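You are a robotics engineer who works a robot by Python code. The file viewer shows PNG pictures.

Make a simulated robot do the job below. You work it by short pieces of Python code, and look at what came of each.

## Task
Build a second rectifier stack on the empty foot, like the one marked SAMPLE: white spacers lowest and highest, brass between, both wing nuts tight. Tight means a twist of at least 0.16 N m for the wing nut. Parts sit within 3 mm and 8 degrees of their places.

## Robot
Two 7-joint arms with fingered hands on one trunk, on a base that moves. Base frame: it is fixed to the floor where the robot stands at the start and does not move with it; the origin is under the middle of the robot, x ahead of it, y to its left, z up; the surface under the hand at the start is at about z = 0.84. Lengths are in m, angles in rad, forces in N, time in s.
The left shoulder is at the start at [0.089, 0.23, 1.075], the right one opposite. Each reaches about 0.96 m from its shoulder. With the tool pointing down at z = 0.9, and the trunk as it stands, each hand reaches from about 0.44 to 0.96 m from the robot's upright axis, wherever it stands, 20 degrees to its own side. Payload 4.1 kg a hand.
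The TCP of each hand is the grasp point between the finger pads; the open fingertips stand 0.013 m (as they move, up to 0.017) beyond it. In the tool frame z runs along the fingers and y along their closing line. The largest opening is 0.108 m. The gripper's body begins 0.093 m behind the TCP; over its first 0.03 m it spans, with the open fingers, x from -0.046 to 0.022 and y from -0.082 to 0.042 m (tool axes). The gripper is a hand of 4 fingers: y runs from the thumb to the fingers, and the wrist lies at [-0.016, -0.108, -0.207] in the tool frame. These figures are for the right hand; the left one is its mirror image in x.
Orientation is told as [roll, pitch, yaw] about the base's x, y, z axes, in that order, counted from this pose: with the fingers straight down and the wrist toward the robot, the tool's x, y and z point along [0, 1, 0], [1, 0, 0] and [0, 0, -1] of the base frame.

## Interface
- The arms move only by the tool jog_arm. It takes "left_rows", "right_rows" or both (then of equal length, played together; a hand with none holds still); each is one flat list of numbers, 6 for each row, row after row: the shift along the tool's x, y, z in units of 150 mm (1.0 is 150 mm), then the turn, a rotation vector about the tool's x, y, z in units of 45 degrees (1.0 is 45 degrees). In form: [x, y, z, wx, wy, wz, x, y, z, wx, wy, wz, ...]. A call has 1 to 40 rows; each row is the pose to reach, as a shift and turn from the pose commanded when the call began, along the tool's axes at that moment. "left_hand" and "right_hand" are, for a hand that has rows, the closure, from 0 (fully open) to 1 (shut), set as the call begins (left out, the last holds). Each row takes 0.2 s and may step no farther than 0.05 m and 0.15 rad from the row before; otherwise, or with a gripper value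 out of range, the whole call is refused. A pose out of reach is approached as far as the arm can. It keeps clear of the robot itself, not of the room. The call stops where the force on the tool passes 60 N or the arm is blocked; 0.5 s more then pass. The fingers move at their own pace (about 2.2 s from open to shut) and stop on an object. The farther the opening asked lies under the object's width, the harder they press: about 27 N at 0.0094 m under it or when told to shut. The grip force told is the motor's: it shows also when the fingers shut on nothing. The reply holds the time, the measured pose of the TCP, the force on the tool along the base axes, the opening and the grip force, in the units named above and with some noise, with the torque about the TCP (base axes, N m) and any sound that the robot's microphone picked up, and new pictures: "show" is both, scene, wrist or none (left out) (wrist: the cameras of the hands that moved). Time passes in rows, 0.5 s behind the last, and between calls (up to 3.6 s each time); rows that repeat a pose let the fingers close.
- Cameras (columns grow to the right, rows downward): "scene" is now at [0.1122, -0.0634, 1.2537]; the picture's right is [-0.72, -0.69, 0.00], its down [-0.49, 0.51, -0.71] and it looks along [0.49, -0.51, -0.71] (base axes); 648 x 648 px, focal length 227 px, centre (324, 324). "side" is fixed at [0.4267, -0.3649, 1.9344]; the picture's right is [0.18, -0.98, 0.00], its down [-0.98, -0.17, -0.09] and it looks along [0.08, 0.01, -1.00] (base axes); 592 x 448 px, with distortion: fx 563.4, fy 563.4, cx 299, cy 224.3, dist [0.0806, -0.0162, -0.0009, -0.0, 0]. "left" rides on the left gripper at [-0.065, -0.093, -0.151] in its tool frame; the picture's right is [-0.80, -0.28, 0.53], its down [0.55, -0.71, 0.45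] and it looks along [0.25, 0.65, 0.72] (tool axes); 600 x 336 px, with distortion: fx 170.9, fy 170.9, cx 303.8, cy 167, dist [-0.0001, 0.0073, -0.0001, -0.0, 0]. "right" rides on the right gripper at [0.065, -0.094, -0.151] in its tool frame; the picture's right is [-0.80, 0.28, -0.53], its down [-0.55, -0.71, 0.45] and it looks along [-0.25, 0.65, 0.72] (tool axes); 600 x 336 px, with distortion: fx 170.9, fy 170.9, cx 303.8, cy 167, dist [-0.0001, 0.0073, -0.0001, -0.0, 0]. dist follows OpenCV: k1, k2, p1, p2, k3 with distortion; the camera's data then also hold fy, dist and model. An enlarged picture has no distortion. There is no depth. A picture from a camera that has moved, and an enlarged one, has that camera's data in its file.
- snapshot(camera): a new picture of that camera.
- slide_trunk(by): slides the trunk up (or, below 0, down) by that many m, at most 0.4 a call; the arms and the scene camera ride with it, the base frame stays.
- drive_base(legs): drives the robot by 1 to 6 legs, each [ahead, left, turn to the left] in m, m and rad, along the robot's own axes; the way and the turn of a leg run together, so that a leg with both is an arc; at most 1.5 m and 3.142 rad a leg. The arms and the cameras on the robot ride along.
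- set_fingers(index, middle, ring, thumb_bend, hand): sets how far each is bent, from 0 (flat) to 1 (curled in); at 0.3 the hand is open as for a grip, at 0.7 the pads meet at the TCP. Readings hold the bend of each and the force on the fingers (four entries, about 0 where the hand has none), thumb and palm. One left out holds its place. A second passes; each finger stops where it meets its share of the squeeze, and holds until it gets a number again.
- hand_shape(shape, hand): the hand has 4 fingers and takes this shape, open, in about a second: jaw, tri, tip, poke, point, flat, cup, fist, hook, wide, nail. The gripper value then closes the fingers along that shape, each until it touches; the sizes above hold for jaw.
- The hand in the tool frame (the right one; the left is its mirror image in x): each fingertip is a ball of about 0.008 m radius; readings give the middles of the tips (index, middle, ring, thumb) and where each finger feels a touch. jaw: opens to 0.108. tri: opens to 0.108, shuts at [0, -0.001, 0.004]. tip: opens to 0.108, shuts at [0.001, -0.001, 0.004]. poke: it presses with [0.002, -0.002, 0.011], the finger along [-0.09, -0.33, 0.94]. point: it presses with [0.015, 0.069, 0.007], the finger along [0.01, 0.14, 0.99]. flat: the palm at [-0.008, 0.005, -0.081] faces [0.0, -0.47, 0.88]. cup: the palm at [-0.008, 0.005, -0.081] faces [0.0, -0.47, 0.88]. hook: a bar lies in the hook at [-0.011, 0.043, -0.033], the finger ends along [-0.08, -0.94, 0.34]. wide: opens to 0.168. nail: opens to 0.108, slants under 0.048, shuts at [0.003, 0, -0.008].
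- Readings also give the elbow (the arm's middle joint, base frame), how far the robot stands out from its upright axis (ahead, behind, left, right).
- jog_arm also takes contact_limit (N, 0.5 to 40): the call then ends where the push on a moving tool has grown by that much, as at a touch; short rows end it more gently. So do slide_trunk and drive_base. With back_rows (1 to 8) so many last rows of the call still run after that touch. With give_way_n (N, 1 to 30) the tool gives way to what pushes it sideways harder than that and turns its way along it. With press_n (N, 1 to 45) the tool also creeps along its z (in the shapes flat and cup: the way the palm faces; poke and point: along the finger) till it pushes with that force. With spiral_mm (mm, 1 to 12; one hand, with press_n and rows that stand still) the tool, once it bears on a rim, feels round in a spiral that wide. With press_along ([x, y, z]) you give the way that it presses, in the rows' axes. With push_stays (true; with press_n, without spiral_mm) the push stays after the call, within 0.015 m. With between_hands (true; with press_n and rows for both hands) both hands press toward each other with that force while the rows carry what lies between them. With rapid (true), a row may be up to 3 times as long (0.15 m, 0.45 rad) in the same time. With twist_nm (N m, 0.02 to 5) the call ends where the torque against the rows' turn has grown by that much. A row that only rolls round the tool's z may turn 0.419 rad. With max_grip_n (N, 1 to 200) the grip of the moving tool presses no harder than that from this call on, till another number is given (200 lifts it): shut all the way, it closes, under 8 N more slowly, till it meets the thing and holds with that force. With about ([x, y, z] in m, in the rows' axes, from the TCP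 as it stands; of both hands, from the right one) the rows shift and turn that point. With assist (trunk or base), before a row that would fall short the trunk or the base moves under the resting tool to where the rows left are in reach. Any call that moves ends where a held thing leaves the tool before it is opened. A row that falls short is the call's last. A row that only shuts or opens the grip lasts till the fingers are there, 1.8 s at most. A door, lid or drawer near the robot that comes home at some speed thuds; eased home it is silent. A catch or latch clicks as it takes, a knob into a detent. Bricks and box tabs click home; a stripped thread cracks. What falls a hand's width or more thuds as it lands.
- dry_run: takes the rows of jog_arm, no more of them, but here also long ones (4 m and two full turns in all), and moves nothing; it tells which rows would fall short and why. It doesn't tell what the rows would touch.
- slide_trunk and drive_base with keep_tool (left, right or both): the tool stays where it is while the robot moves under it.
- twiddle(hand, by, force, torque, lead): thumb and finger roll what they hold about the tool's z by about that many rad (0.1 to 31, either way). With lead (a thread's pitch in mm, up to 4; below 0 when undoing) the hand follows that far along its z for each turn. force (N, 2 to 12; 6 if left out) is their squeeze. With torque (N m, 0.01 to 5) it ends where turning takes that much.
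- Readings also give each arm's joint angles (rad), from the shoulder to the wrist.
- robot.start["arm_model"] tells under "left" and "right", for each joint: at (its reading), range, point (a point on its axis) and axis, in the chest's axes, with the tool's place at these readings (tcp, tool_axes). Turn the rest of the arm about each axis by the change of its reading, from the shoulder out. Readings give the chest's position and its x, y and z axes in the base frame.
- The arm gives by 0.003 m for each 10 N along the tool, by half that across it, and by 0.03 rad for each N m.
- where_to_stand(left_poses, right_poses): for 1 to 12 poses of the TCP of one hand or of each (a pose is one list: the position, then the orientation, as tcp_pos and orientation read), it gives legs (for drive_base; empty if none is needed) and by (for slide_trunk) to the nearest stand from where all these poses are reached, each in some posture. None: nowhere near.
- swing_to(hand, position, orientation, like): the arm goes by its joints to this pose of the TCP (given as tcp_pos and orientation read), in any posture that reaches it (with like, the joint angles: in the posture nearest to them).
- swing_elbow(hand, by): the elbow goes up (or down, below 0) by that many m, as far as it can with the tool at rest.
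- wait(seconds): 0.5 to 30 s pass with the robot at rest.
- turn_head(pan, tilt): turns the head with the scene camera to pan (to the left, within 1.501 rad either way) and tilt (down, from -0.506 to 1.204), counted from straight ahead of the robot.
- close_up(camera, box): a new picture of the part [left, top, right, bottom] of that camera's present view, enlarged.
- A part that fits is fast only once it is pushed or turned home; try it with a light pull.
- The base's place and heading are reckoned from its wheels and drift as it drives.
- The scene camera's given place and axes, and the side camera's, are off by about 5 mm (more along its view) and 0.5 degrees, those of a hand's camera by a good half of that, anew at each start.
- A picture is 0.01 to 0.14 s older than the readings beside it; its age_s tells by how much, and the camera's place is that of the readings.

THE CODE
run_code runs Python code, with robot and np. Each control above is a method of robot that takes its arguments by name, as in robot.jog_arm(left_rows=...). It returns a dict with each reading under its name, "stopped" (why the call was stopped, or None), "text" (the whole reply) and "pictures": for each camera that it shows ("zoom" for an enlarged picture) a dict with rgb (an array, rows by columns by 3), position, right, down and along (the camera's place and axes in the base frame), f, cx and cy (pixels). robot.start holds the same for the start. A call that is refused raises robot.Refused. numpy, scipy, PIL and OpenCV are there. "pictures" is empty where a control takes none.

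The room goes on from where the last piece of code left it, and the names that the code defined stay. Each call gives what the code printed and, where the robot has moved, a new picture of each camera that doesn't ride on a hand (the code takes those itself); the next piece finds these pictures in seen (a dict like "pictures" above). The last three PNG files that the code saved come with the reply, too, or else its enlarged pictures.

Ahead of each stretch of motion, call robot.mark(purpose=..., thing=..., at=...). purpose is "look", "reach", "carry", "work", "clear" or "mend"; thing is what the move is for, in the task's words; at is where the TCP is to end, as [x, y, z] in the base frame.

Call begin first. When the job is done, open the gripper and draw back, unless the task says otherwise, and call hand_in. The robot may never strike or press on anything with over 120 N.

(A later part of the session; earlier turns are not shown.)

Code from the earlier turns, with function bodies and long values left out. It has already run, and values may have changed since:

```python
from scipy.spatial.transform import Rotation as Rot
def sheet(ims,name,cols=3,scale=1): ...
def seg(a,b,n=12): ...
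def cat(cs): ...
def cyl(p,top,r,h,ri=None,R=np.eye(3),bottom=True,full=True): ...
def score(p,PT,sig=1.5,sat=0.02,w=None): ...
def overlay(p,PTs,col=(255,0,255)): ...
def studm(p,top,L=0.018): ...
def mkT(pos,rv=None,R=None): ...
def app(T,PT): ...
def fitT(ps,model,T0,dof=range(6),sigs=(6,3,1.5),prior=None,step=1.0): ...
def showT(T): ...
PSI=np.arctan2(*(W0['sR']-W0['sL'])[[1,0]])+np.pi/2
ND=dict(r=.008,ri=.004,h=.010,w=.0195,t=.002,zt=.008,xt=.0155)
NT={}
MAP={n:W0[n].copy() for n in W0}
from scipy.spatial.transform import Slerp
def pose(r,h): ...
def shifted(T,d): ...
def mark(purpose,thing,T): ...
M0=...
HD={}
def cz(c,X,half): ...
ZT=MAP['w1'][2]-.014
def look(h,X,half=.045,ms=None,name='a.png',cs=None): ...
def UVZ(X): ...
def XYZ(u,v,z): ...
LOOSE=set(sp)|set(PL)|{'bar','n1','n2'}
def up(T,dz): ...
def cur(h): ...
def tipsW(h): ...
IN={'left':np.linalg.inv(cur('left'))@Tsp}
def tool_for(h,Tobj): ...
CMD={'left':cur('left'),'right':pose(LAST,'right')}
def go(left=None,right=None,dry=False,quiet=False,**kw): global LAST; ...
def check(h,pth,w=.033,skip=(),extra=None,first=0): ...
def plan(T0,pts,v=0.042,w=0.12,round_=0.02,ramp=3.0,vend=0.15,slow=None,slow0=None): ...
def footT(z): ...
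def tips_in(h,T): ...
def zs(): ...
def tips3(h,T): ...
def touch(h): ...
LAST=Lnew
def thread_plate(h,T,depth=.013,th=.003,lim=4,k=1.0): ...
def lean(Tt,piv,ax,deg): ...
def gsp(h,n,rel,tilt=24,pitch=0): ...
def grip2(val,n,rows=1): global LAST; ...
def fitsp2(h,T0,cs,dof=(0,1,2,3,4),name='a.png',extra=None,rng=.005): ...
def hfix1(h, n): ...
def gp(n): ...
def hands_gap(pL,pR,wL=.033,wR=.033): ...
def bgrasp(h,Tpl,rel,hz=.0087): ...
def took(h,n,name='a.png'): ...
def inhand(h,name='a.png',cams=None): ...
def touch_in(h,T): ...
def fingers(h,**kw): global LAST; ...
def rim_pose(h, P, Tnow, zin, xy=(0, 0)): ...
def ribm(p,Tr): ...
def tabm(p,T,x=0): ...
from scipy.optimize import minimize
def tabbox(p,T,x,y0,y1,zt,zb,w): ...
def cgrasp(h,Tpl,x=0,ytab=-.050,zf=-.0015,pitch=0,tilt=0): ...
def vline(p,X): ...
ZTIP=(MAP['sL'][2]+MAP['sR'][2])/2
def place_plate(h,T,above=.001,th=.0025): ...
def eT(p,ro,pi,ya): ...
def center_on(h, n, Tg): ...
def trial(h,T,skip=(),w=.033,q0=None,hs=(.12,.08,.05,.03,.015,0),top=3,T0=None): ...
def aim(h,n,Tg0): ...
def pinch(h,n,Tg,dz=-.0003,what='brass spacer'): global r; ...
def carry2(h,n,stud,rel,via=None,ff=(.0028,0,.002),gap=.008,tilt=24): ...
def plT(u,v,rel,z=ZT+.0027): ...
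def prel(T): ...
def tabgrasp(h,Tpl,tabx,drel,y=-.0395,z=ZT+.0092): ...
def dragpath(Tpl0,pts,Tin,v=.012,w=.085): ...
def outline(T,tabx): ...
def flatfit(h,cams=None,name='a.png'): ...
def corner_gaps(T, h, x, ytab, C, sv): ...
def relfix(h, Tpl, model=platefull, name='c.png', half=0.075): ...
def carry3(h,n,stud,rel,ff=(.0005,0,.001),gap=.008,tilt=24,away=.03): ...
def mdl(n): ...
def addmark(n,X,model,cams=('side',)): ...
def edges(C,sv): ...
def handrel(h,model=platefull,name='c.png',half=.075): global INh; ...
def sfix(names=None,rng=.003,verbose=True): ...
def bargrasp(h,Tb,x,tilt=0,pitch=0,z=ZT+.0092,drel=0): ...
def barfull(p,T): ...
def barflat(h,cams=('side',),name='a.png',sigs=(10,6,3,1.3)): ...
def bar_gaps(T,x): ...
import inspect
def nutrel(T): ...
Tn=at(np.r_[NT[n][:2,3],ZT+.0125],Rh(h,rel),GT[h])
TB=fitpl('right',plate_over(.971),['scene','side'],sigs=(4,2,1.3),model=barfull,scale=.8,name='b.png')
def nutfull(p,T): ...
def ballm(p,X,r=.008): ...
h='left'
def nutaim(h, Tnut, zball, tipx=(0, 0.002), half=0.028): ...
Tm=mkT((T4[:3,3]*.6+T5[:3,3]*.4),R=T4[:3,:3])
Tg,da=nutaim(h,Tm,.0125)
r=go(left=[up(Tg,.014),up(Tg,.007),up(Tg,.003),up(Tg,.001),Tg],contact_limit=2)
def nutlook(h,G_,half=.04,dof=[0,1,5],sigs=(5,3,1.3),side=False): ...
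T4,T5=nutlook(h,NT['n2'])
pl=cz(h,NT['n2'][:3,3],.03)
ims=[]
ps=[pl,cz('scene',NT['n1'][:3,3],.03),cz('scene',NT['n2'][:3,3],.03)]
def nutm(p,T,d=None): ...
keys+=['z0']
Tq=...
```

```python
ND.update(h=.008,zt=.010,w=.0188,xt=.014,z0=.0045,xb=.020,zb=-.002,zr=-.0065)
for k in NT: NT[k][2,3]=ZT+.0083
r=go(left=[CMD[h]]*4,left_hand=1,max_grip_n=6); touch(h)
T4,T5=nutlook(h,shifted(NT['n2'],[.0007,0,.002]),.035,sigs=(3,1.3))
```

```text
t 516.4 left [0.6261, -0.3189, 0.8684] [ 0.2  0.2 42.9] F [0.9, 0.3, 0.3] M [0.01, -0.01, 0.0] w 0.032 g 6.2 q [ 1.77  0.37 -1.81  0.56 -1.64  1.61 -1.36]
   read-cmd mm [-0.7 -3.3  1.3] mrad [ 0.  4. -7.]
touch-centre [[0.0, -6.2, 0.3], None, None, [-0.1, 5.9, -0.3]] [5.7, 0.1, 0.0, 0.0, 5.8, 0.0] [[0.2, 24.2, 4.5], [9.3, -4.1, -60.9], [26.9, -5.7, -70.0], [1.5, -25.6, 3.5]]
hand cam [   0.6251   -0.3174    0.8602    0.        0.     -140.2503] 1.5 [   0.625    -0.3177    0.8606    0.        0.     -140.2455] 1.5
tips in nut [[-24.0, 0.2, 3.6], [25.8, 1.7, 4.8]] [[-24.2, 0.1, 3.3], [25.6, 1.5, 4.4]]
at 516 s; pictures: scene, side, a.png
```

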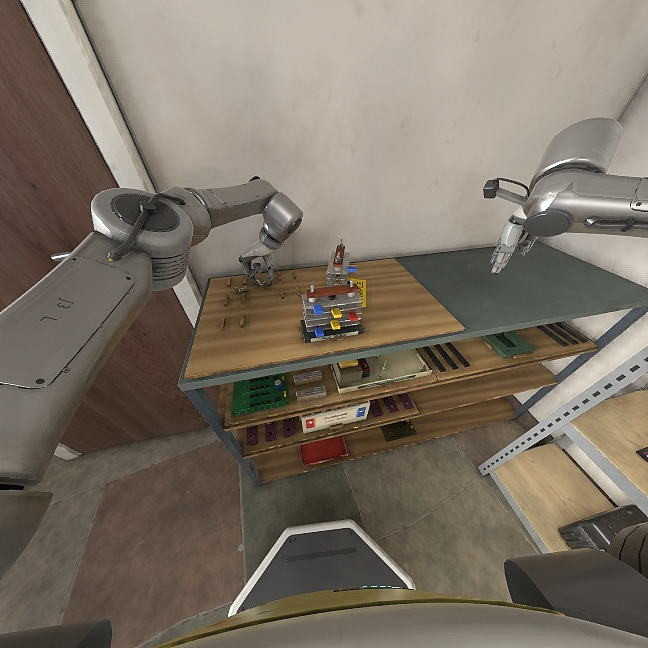

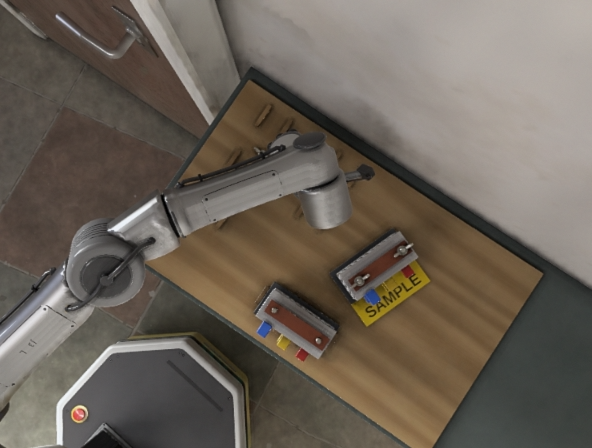

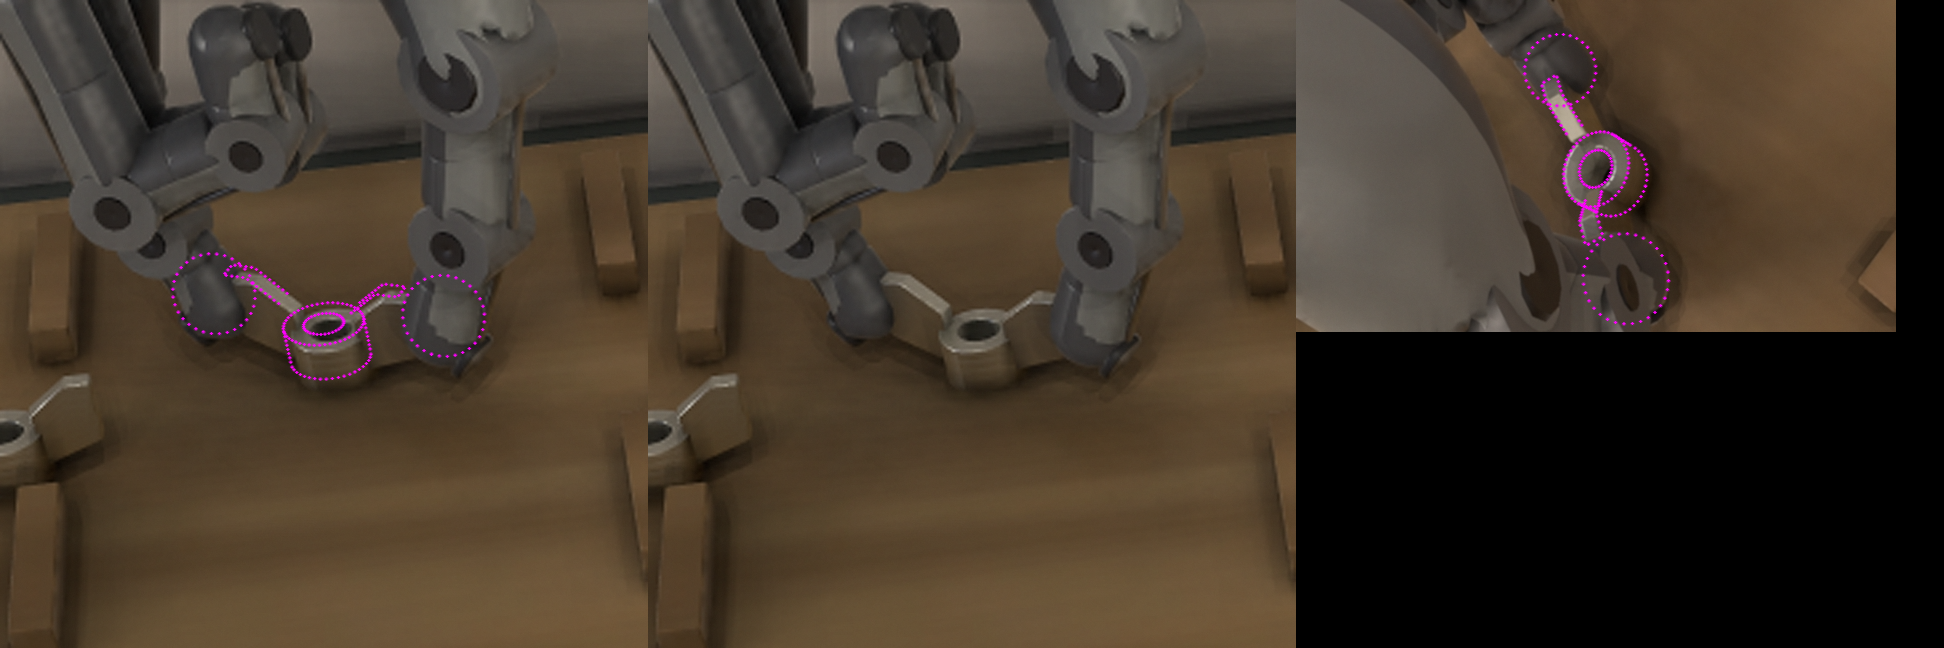

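```python
IN[h]=np.linalg.inv(cur(h))@T4; print(showT(IN[h]))
LOOSE.remove('n2') if 'n2' in LOOSE else None; MAP.pop('sn2',None)
def nut_over(s,zbot,rel):
    a=PSI+np.radians(rel)+np.pi; return mkT(np.r_[MAP[s][:2],zbot+.008],[0,0,a])
Tg=tool_for(h,nut_over('sR',ZTIP+.006,60)); print(showT(Tg),showT(CMD[h]))
T0=CMD[h]; sl=Slerp([0,1],Rot.from_matrix([T0[:3,:3],Tg[:3,:3]]))
pts=[up(T0,.03),mkT(XYZ(.61,-.075,.975),R=sl(.3).as_matrix()),mkT(XYZ(.50,-.15,1.04),R=sl(.7).as_matrix()),up(Tg,.022),Tg]
pth=plan(T0,pts,v=.034,w=.1,round_=.025,slow=(.015,.008),slow0=(.012,.008))
S=np.array([[x,0,z,.005] for x in(-.015,0,.015) for z in(-.003,.005)]); E=np.c_[S[:,:3]@IN[h][:3,:3].T+IN[h][:3,3],S[:,3]]
check(h,pth,.034,extra=E,first=4); print(hands_gap(pth,[CMD['right']]*2,.034)); print(go(left=pth,dry=True))
```

```text
[   0.0018    0.0003    0.0082 -179.8379   -0.1811  -86.8357]
[   0.3116   -0.4151    1.0104 -179.8281   -0.1719  129.5334] [  0.6268  -0.3156   0.8671 180.       0.     133.3331]
left 19 q [ 2.14  0.2  -1.63  0.97 -1.38  1.96 -0.88] margin 0.03(j6) err 0.0000 dq 0.12 elb [ 0.31 -0.02  1.25]
    [('sR', (5.8, 28)), ('stack', (44.6, 28)), ('sL', (45.9, 15)), ('n1', (57.2, 0)), ('table', (61.8, 0))]
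(61, 18)
every row is in reach
left fingertips at the last pose, as now bent (base frame): [[0.328, -0.401, 1.008], [0.301, -0.412, 1.073], [0.288, -0.399, 1.082], [0.288, -0.431, 1.009]]
at 516 s; pictures: scene, side
```

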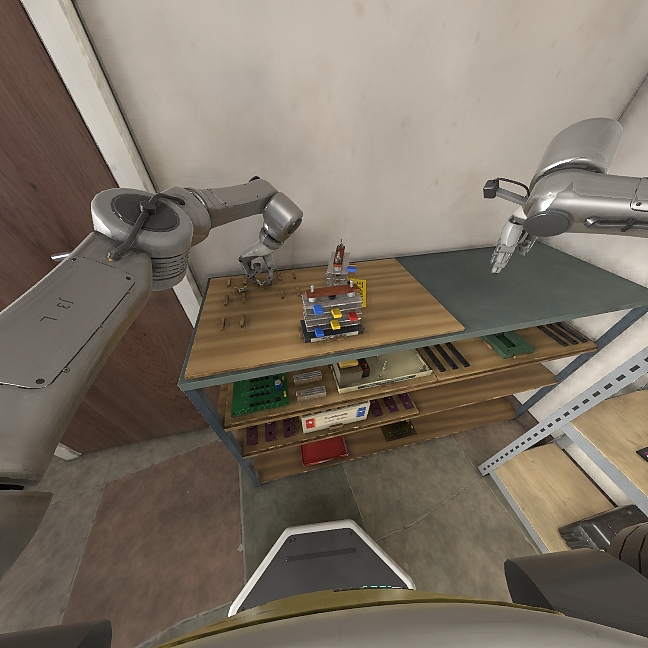

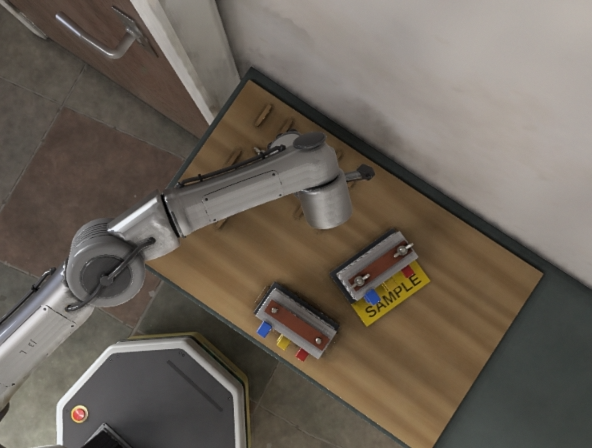

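```python
mark('carry','wing nut',Tg)
r=go(left=pth); print(r['stopped']); touch(h)
sfix([k for k in('sL','sR','sS','sn1')],verbose=True)
G_=cur(h)@IN[h]
ps=look(h,MAP['sR']+[0,0,.008],.035,lambda p:[nutm(p,G_),studm(p,MAP['sR'])])
```

```text
t 520.6 left [0.3101, -0.4157, 1.0127] [ 0.5  0.3 39.3] F [-0.7, 0.0, 0.0] M [0.01, 0.03, 0.0] w 0.0321 g 5.8 q [ 2.26  0.19 -1.88  0.97 -1.14  1.82 -0.93]
   read-cmd mm [-1.5 -0.6  2.3] mrad [ 3.  5. -4.]
None
touch-centre [[-0.5, -5.8, 0.0], None, None, [0.1, 5.9, -0.6]] [6.2, 0.0, 0.1, 0.0, 6.1, 0.1] [[0.2, 24.2, 4.5], [9.5, -2.8, -62.7], [27.5, -5.3, -71.3], [1.5, -25.6, 3.5]]
scene [ 1.5  0.4 -0.3  0.9 -1.1  0.6] [('sL', np.float64(1.66)), ('sR', np.float64(1.79)), ('sn1', np.float64(1.36))] ['sL', 'sR', 'sn1']
at 521 s; pictures: scene, side, a.png
```

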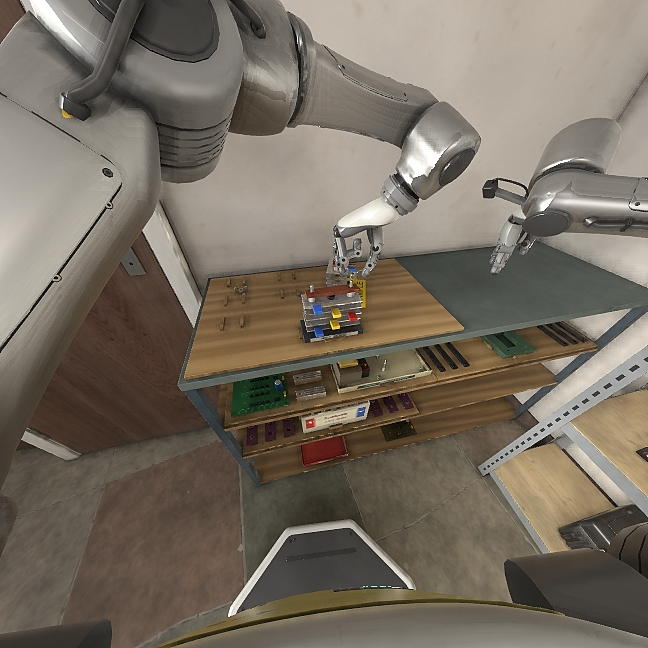

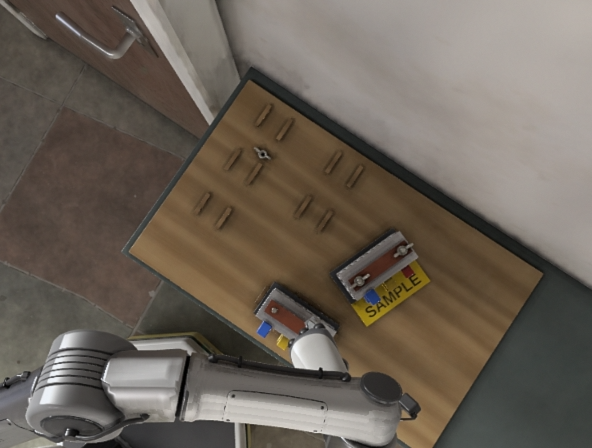

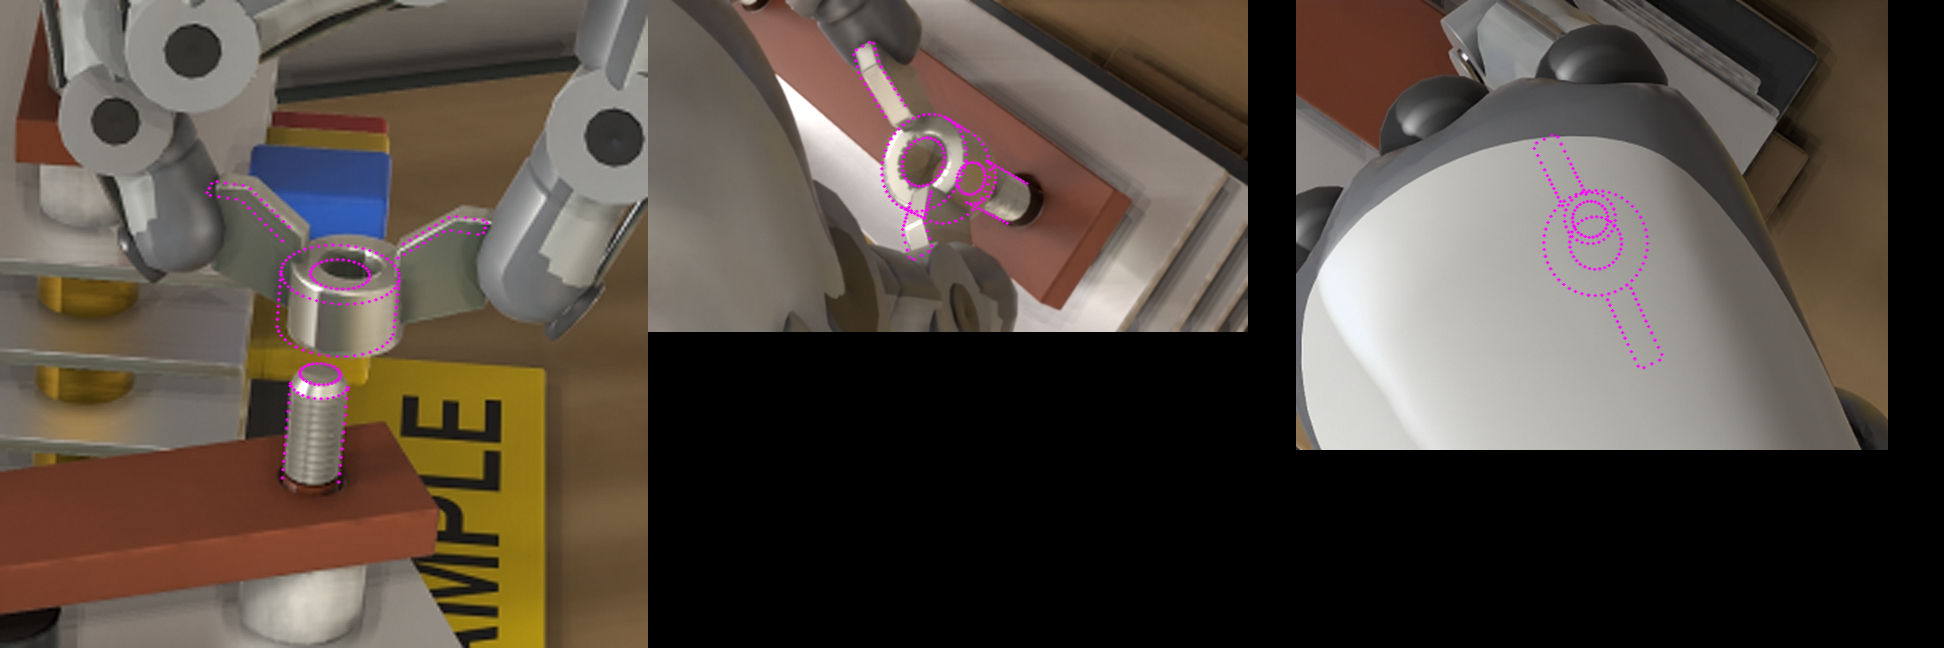

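```python
TB=mkT(np.r_[TB[:2,3],.971],R=footT(0)[:3,:3])
def fixhand(h,s,half=.04,prior=(.002,)):
    # hand pose (shift only) from the bar's outline and the stud in the hand camera
    HD.pop(h,None); p=cz(h,MAP[s]+[0,0,-.005],half); T0=mkT(MAP[s],[0,0,0])
    def mdl(p,T):
        d=T[:3,3]-MAP[s]; return cat([barfull(p,shifted(TB,d)),studm(p,MAP[s]+d)])
    T,sc=fitT([p],mdl,T0,[0,1,2],(4,2,1.3),prior=lambda T:.003*np.sum(((T-T0)[:3,3]/.002)**2)); d=(T0-T)[:3,3]
    im=overlay(p,[mdl(p,T)]); C=pose(LAST,h)@M0[h]; HD[h]=np.linalg.inv(C)@shifted(C,d); print('hand true-read',np.round(d*1e3,1),round(sc,2)); return im
im=fixhand(h,'sR')
G_=cur(h)@IN[h]; ps=[cz('scene',G_[:3,3],.028),cz(h,G_[:3,3],.025)]
ND.update(r=.0075,h=.0085)
for it in range(2):
    Tn,sc=fitT(ps,nutfull,G_ if it==0 else Tn,range(6),(4,2,1.3) if it==0 else (2,1.3))
    keys=['r','ri','h','zt','xt','w','z0','xb','zb','zr']; x0=np.array([ND[k] for k in keys])*1e3
    def f(x):
        ND.update({k:v*1e-3 for k,v in zip(keys,x)}); return -sum(score(p,nutfull(p,Tn),1.6) for p in ps)
    rr=minimize(f,x0,method='Nelder-Mead',options=dict(maxfev=600,initial_simplex=np.vstack([x0,x0+np.eye(len(x0))*.3]))); f(rr.x); print({k:round(float(v)*1e3,1) for k,v in ND.items()},rr.fun)
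    print(showT(Tn),sc,'bottom - tip uvz',np.round(UVZ(Tn[:3,3]-Tn[:3,2]*ND['h']-MAP['sR'])[0]*1e3,1))
sheet([overlay(p,[nutfull(p,Tn),studm(p,MAP['sR'])]) for p in ps]+[im],'a.png',3)
```

```text
hand true-read [-0.7 -1.2  1.4] 0.99
{'r': 7.8, 'ri': 4.3, 'h': 10.1, 'w': 18.6, 't': 2.0, 'zt': 9.9, 'xt': 14.0, 'xb': 18.9, 'zb': -2.5, 'zr': -6.9, 'z0': 4.6} -2.458578546685171
[   0.3088   -0.4152    1.0058    0.3023   -0.0452 -144.3507] 1.0199963315018477 bottom - tip uvz [-1.  -2.3  7.4]
{'r': 7.6, 'ri': 4.4, 'h': 10.4, 'w': 18.6, 't': 2.0, 'zt': 9.9, 'xt': 14.1, 'xb': 19.1, 'zb': -2.6, 'zr': -7.1, 'z0': 4.6} -2.5352341541588417
[   0.3087   -0.4153    1.0059    0.7185   -0.3601 -144.4614] 1.1794028615922962 bottom - tip uvz [-1.  -2.5  7.2]
at 521 s; pictures: a.png
```

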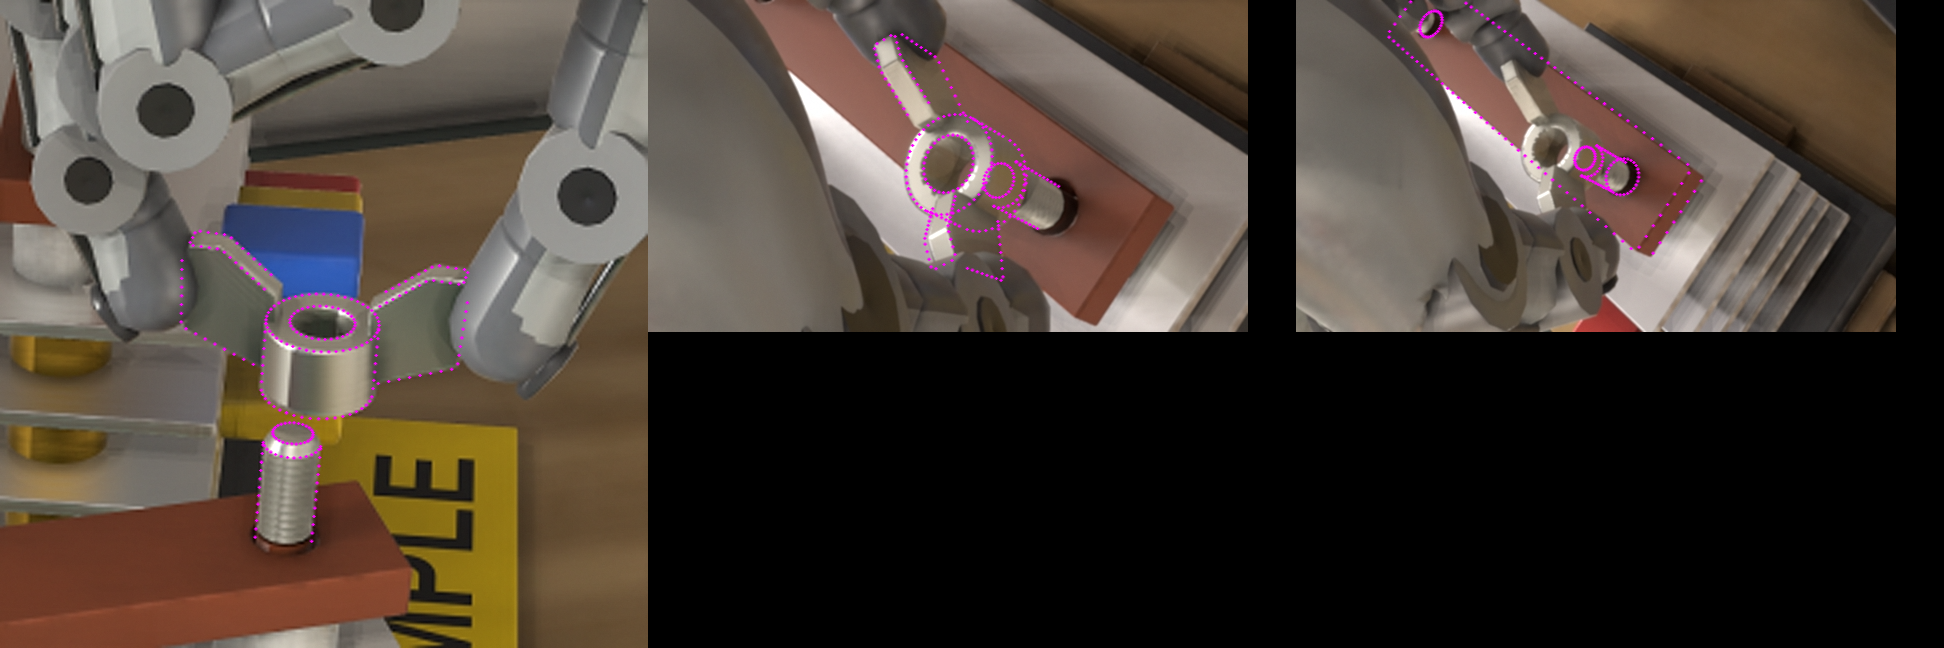

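```python
ND.update(h=.010,r=.0076,ri=.0044,zt=.010,w=.0187,xb=.019)
for k in NT: NT[k][2,3]=ZT+.010
IN[h]=np.linalg.inv(cur(h))@Tn
def nut_to(h,Tn,s):
    # command pose that stands the held nut upright on the stud's axis, at its present height
    ax=np.cross(Tn[:3,2],[0,0,1.]); Rc=Rot.from_rotvec(ax).as_matrix(); Tw=mkT(np.r_[MAP[s][:2],Tn[2,3]],R=Rc@Tn[:3,:3])
    D=Tw@np.linalg.inv(Tn); T1=D@cur(h); return mkT(T1[:3,3]-(cur(h)-CMD[h])[:3,3],R=D[:3,:3]@CMD[h][:3,:3]),Tn[2,3]-ND['h']-MAP[s][2]
T1,gap=nut_to(h,Tn,'sR'); print(gap)
pth=[up(T1,-z) for z in(.001,.003,gap-.002)]
mark('carry','wing nut',up(T1,-gap-.002))
r=go(left=pth,contact_limit=2); print(r['stopped'])
def nutmeas(h,s,G_=None,held=True,dof=range(6),sigs=(3,1.3)):
    sfix([k for k in('sL','sR','sS','sn1') if k in MAP and k not in HID],verbose=False); im=fixhand(h,s)
    G_=cur(h)@IN[h] if G_ is None else G_; ps=[cz('scene',G_[:3,3],.028),cz(h,G_[:3,3],.025)]
    Tn,sc=fitT(ps,nutfull,G_,dof,sigs)
    if held: IN[h]=np.linalg.inv(cur(h))@Tn
    print(showT(Tn),round(sc,2),'bottom - tip uvz',np.round(UVZ(Tn[:3,3]-Tn[:3,2]*ND['h']-MAP[s])[0]*1e3,1),'rel',round(nutrel(Tn),1))
    sheet([overlay(p,[nutfull(p,Tn),studm(p,MAP[s])]) for p in ps]+[ps[0]['rgb']],'a.png',3); return Tn
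HID=[]
Tn=nutmeas(h,'sR')
```

```text
0.007545996089341256
t 521.7 left [0.3106, -0.4138, 1.0063] [ 1.1 -0.2 39.3] F [-0.4, 0.8, -0.4] M [-0.03, -0.01, -0.02] w 0.0321 g 6.0 q [ 2.25  0.18 -1.89  0.97 -1.15  1.82 -0.94]
   read-cmd mm [-2.9 -0.4  1.5] mrad [ 3.  4. -4.]
None
hand true-read [ 0.7 -2.8 -0.6] 0.8
[   0.3112   -0.415     0.9983    0.137    -0.5234 -143.4118] 0.98 bottom - tip uvz [ 1.1 -1.2 -0.1] rel 60.2
at 522 s; pictures: scene, side, a.png
```

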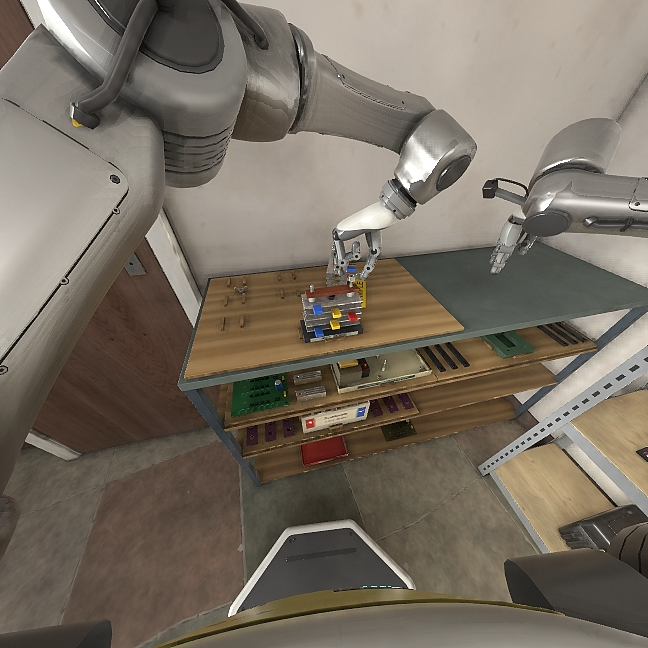

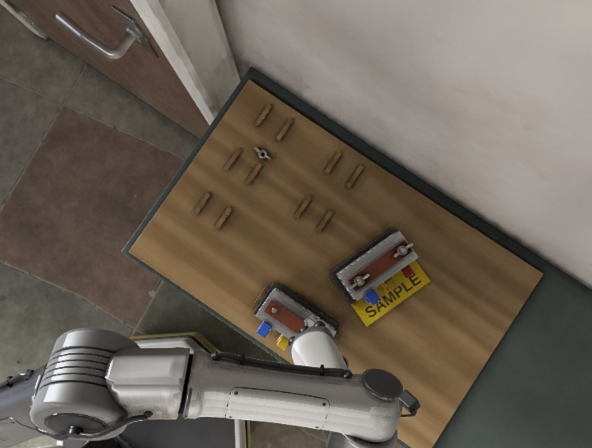

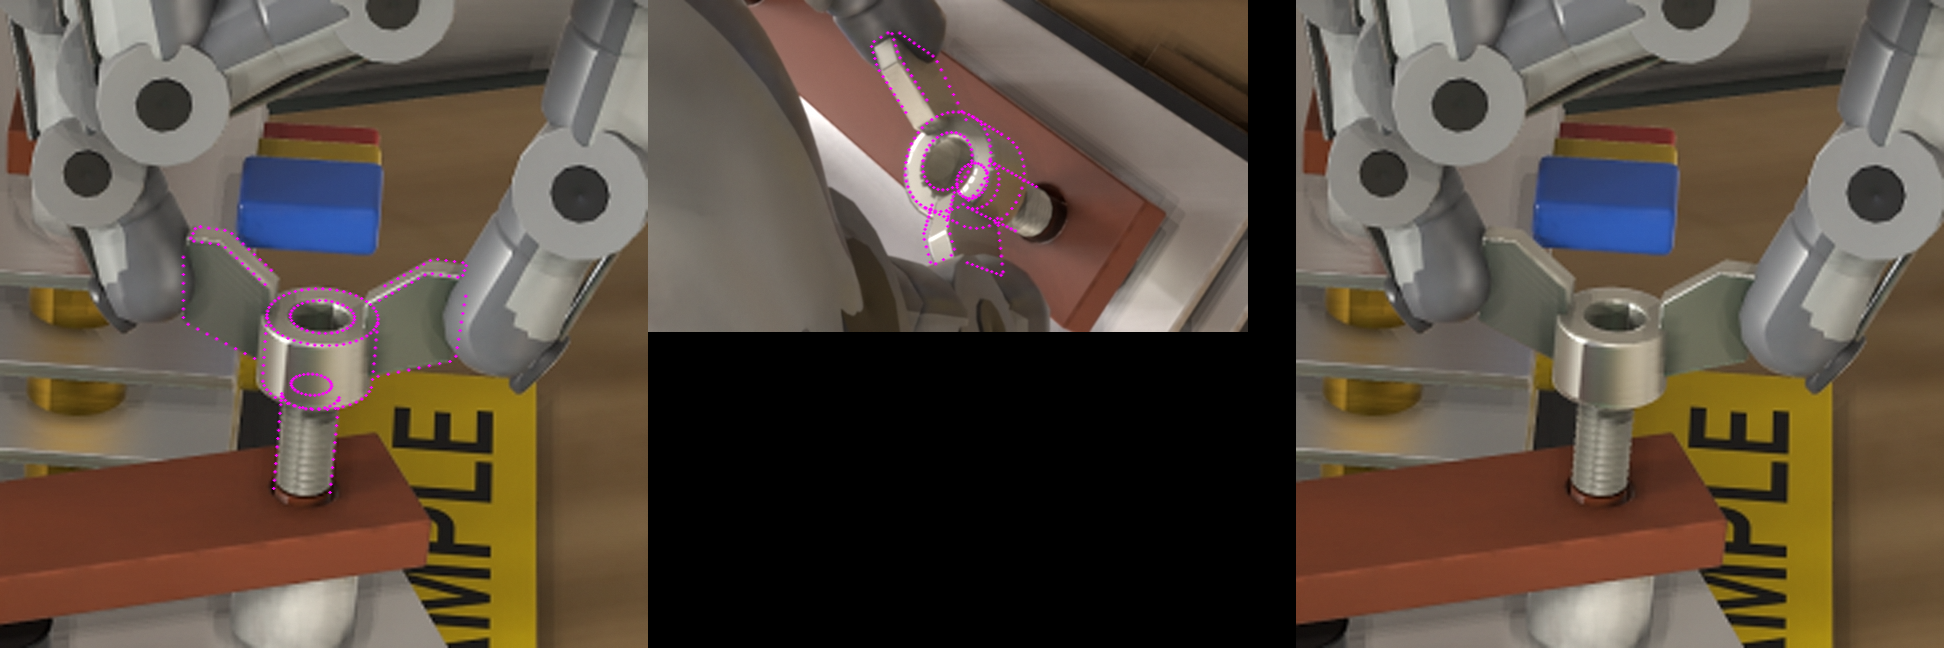

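```python
def fixhand(h,s,half=.04,d0=None):
    HD.pop(h,None); p=cz(h,MAP[s]+[0,0,-.005],half); T0=mkT(MAP[s],[0,0,0]); d0=HOFF.get(h,np.zeros(3)) if d0 is None else d0
    def mdl(p,T):
        d=T[:3,3]-MAP[s]; P,Tt=cat([barfull(p,shifted(TB,d)),studm(p,MAP[s]+d)])[:2]
        k=np.linalg.norm(P-MAP[s],axis=1)<.06
        return P[k],Tt[k]
    pr=lambda T:.02*np.sum(((T[:3,3]-T0[:3,3]+d0)/.002)**2); res=[]
    for dd in([0,0,0],[1,0,0],[-1,0,0],[0,1,0],[0,-1,0]):
        res.append(fitT([p],mdl,shifted(T0,-d0+np.array(dd)*1e-3),[0,1,2],(2.5,1.3),prior=pr))
    T,sc=max(res,key=lambda a:a[1]); d=(T0-T)[:3,3]
    im=overlay(p,[mdl(p,T)]); C=pose(LAST,h)@M0[h]; HD[h]=np.linalg.inv(C)@shifted(C,d); print('hand true-read',np.round(d*1e3,1),[round(a[1],2) for a in res]); return im
HOFF={'left':np.array([-.0007,-.0012,.0014])}
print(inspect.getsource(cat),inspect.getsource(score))
im=fixhand(h,'sR'); G_=cur(h)@IN[h]; ps=[cz('scene',G_[:3,3],.028),cz(h,G_[:3,3],.025)]
Tn,sc=fitT(ps,nutfull,G_,range(6),(3,1.3)); print(showT(Tn),sc,np.round(UVZ(Tn[:3,3]-Tn[:3,2]*ND['h']-MAP['sR'])[0]*1e3,1)); IN[h]=np.linalg.inv(cur(h))@Tn
sheet([overlay(p,[nutfull(p,Tn),studm(p,MAP['sR'])]) for p in ps]+[im],'a.png',3)
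```

```text
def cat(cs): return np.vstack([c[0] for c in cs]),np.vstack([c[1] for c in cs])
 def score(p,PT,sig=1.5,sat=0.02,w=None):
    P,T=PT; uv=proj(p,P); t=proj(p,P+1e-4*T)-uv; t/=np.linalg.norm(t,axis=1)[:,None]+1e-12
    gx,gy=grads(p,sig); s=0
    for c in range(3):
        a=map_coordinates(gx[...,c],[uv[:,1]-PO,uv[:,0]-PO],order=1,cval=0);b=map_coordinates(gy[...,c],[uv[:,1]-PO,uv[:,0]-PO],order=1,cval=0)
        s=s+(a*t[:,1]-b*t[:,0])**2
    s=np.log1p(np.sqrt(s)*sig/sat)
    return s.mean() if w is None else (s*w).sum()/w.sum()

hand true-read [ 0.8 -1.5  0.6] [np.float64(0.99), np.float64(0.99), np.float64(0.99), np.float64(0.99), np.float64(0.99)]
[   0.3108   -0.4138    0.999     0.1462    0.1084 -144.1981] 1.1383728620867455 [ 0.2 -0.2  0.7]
at 522 s; pictures: a.png
```

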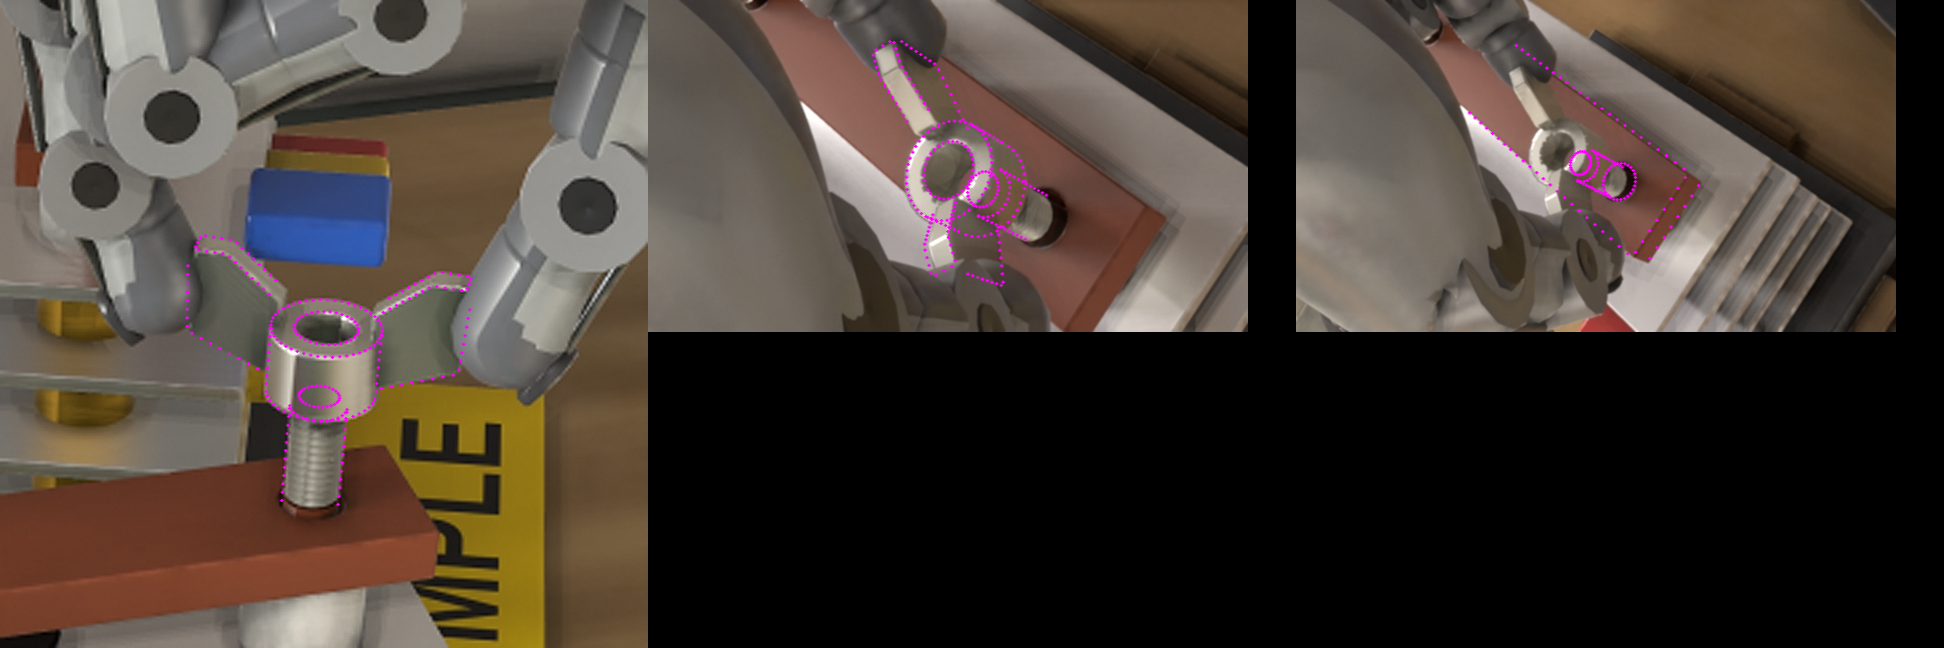

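```python
HOFF[h]=np.array([.0008,-.0015,.0006])
T1=shifted(CMD[h],XYZ(-.0002,.0004,0))
r=go(left=[up(T1,-z) for z in(.001,.002,.003,.004,.005,.006,.007,.008)],contact_limit=2); print(r['stopped']); touch(h)
Tn=nutmeas(h,'sR')
```

```text
t 523.5 left [0.3118, -0.4148, 0.999] [ 1.1 -0.2 39.3] F [-0.1, 0.2, -0.7] M [0.0, 0.02, -0.01] w 0.0321 g 6.0 q [ 2.24  0.18 -1.89  0.98 -1.15  1.81 -0.92]
   read-cmd mm [-1.7 -1.9  2.2] mrad [ 3.  4. -4.]
None
touch-centre [[-0.8, -5.5, -0.2], None, None, [-1.0, 6.9, -0.7]] [6.1, 0.1, 0.1, 0.1, 6.2, 0.0] [[0.2, 24.2, 4.5], [9.5, -2.8, -62.7], [27.5, -5.3, -71.3], [1.5, -25.6, 3.5]]
hand true-read [-1.  -0.6  1.2] [np.float64(1.06), np.float64(1.06), np.float64(1.06), np.float64(1.06), np.float64(1.06)]
[   0.3102   -0.4134    0.9917   -0.1333    0.1413 -144.2498] 1.19 bottom - tip uvz [-0.4  0.  -6.7] rel 59.4
at 524 s; pictures: scene, side, a.png
```

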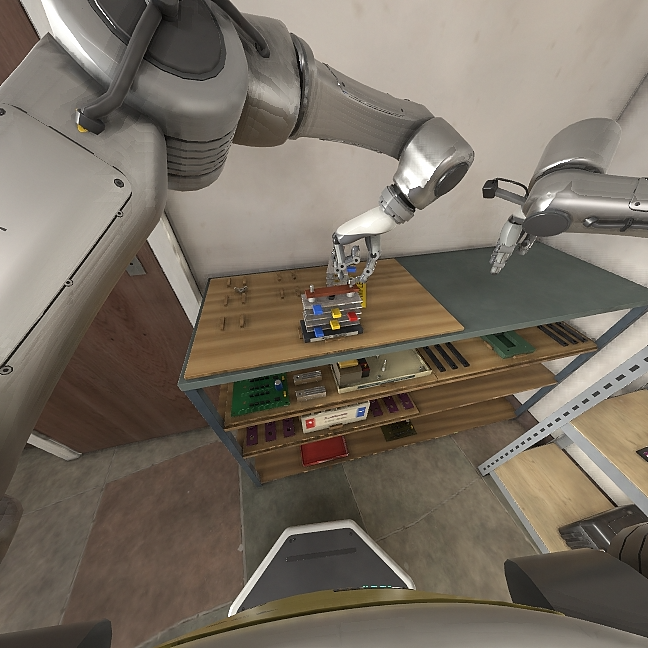

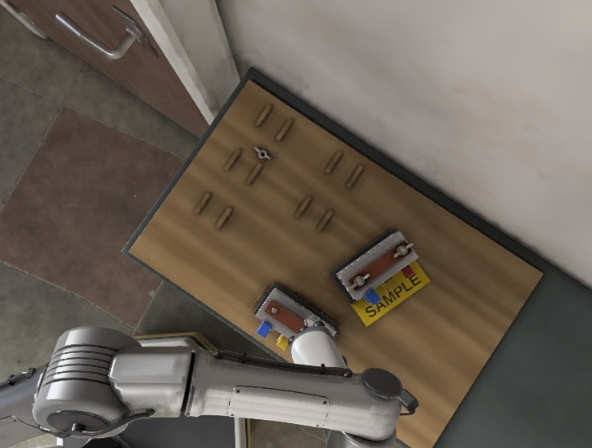

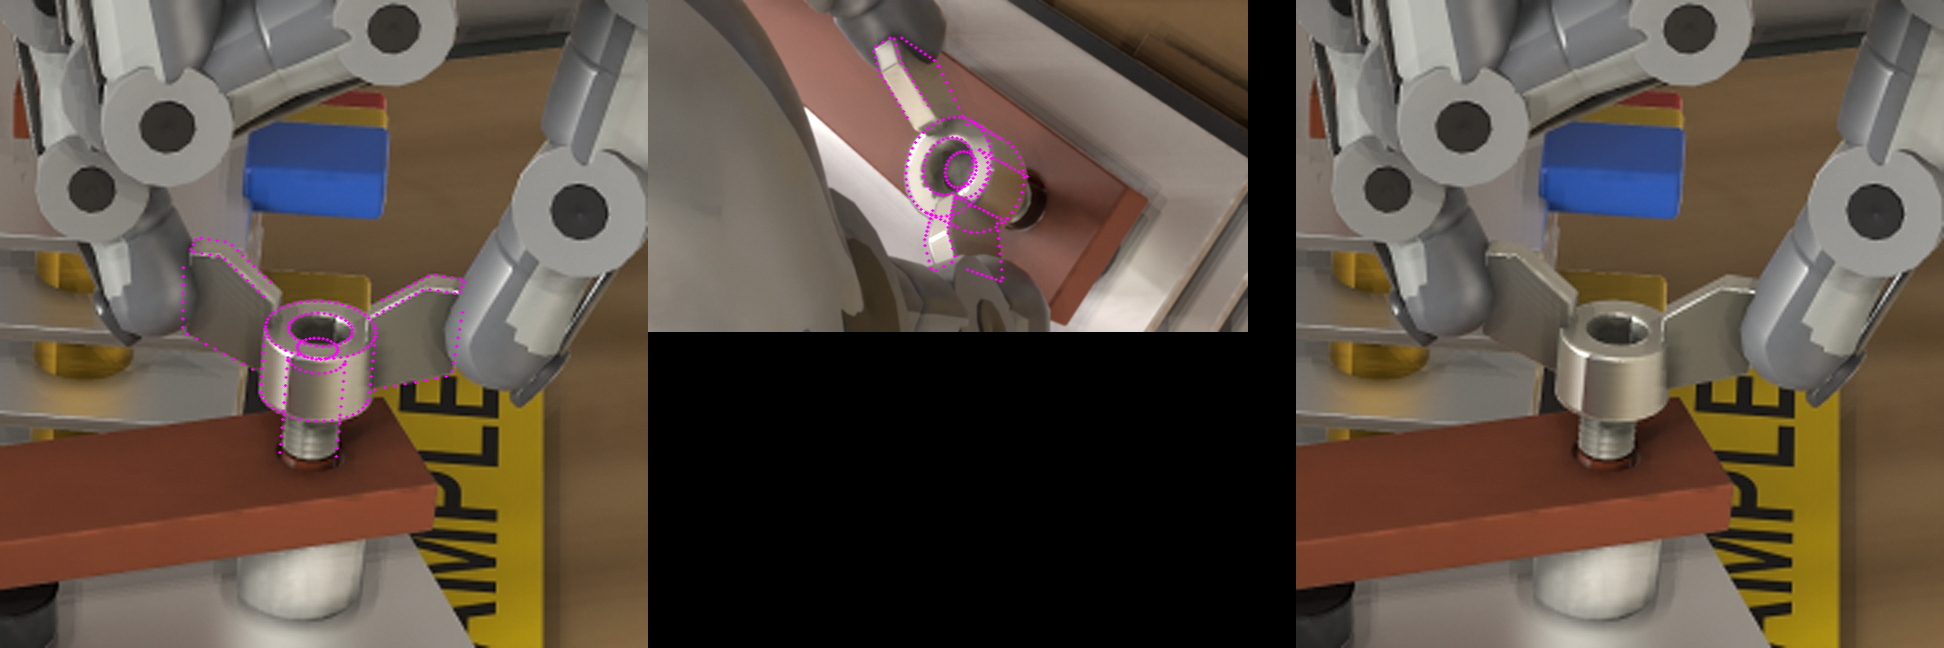

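```python
HOFF[h]=np.array([-.0005,-.0008,.001])
T1=CMD[h].copy()
r=go(left=[up(T1,-z) for z in np.arange(1,13)*.001],contact_limit=2); print(r['stopped'],r.get('sound')); touch(h)
Tn=nutmeas(h,'sR')
```

```text
t 525.0 left [0.312, -0.4162, 0.9957] [ 1.1 -0.2 39.3] F [-1.6, 0.5, -0.6] M [0.02, 0.02, 0.01] w 0.0321 g 5.9 q [ 2.24  0.18 -1.89  0.99 -1.15  1.81 -0.92]
  STOPPED stopped in row 5 (left hand): the force on the tool changed by as much as was asked; the commanded pose now lies on the row's line, as far along as the tool got
   read-cmd mm [-1.5 -3.3  0. ] mrad [ 3.  4. -4.]
stopped in row 5 (left hand): the force on the tool changed by as much as was asked; the commanded pose now lies on the row's line, as far along as the tool got None
touch-centre [[-0.4, -5.7, -0.7], None, None, [-0.5, 5.6, -0.3]] [5.6, 0.0, 0.1, 0.0, 6.6, 0.0] [[0.2, 24.2, 4.5], [9.5, -2.8, -62.7], [27.5, -5.3, -71.3], [1.5, -25.6, 3.5]]
hand true-read [-0.5  0.4  1. ] [np.float64(1.28), np.float64(1.28), np.float64(1.28), np.float64(1.28), np.float64(1.28)]
[   0.3105   -0.4133    0.9874    0.518     0.0804 -144.438 ] 1.22 bottom - tip uvz [ -0.1   0.1 -11. ] rel 59.2
at 525 s; pictures: scene, side, a.png
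```

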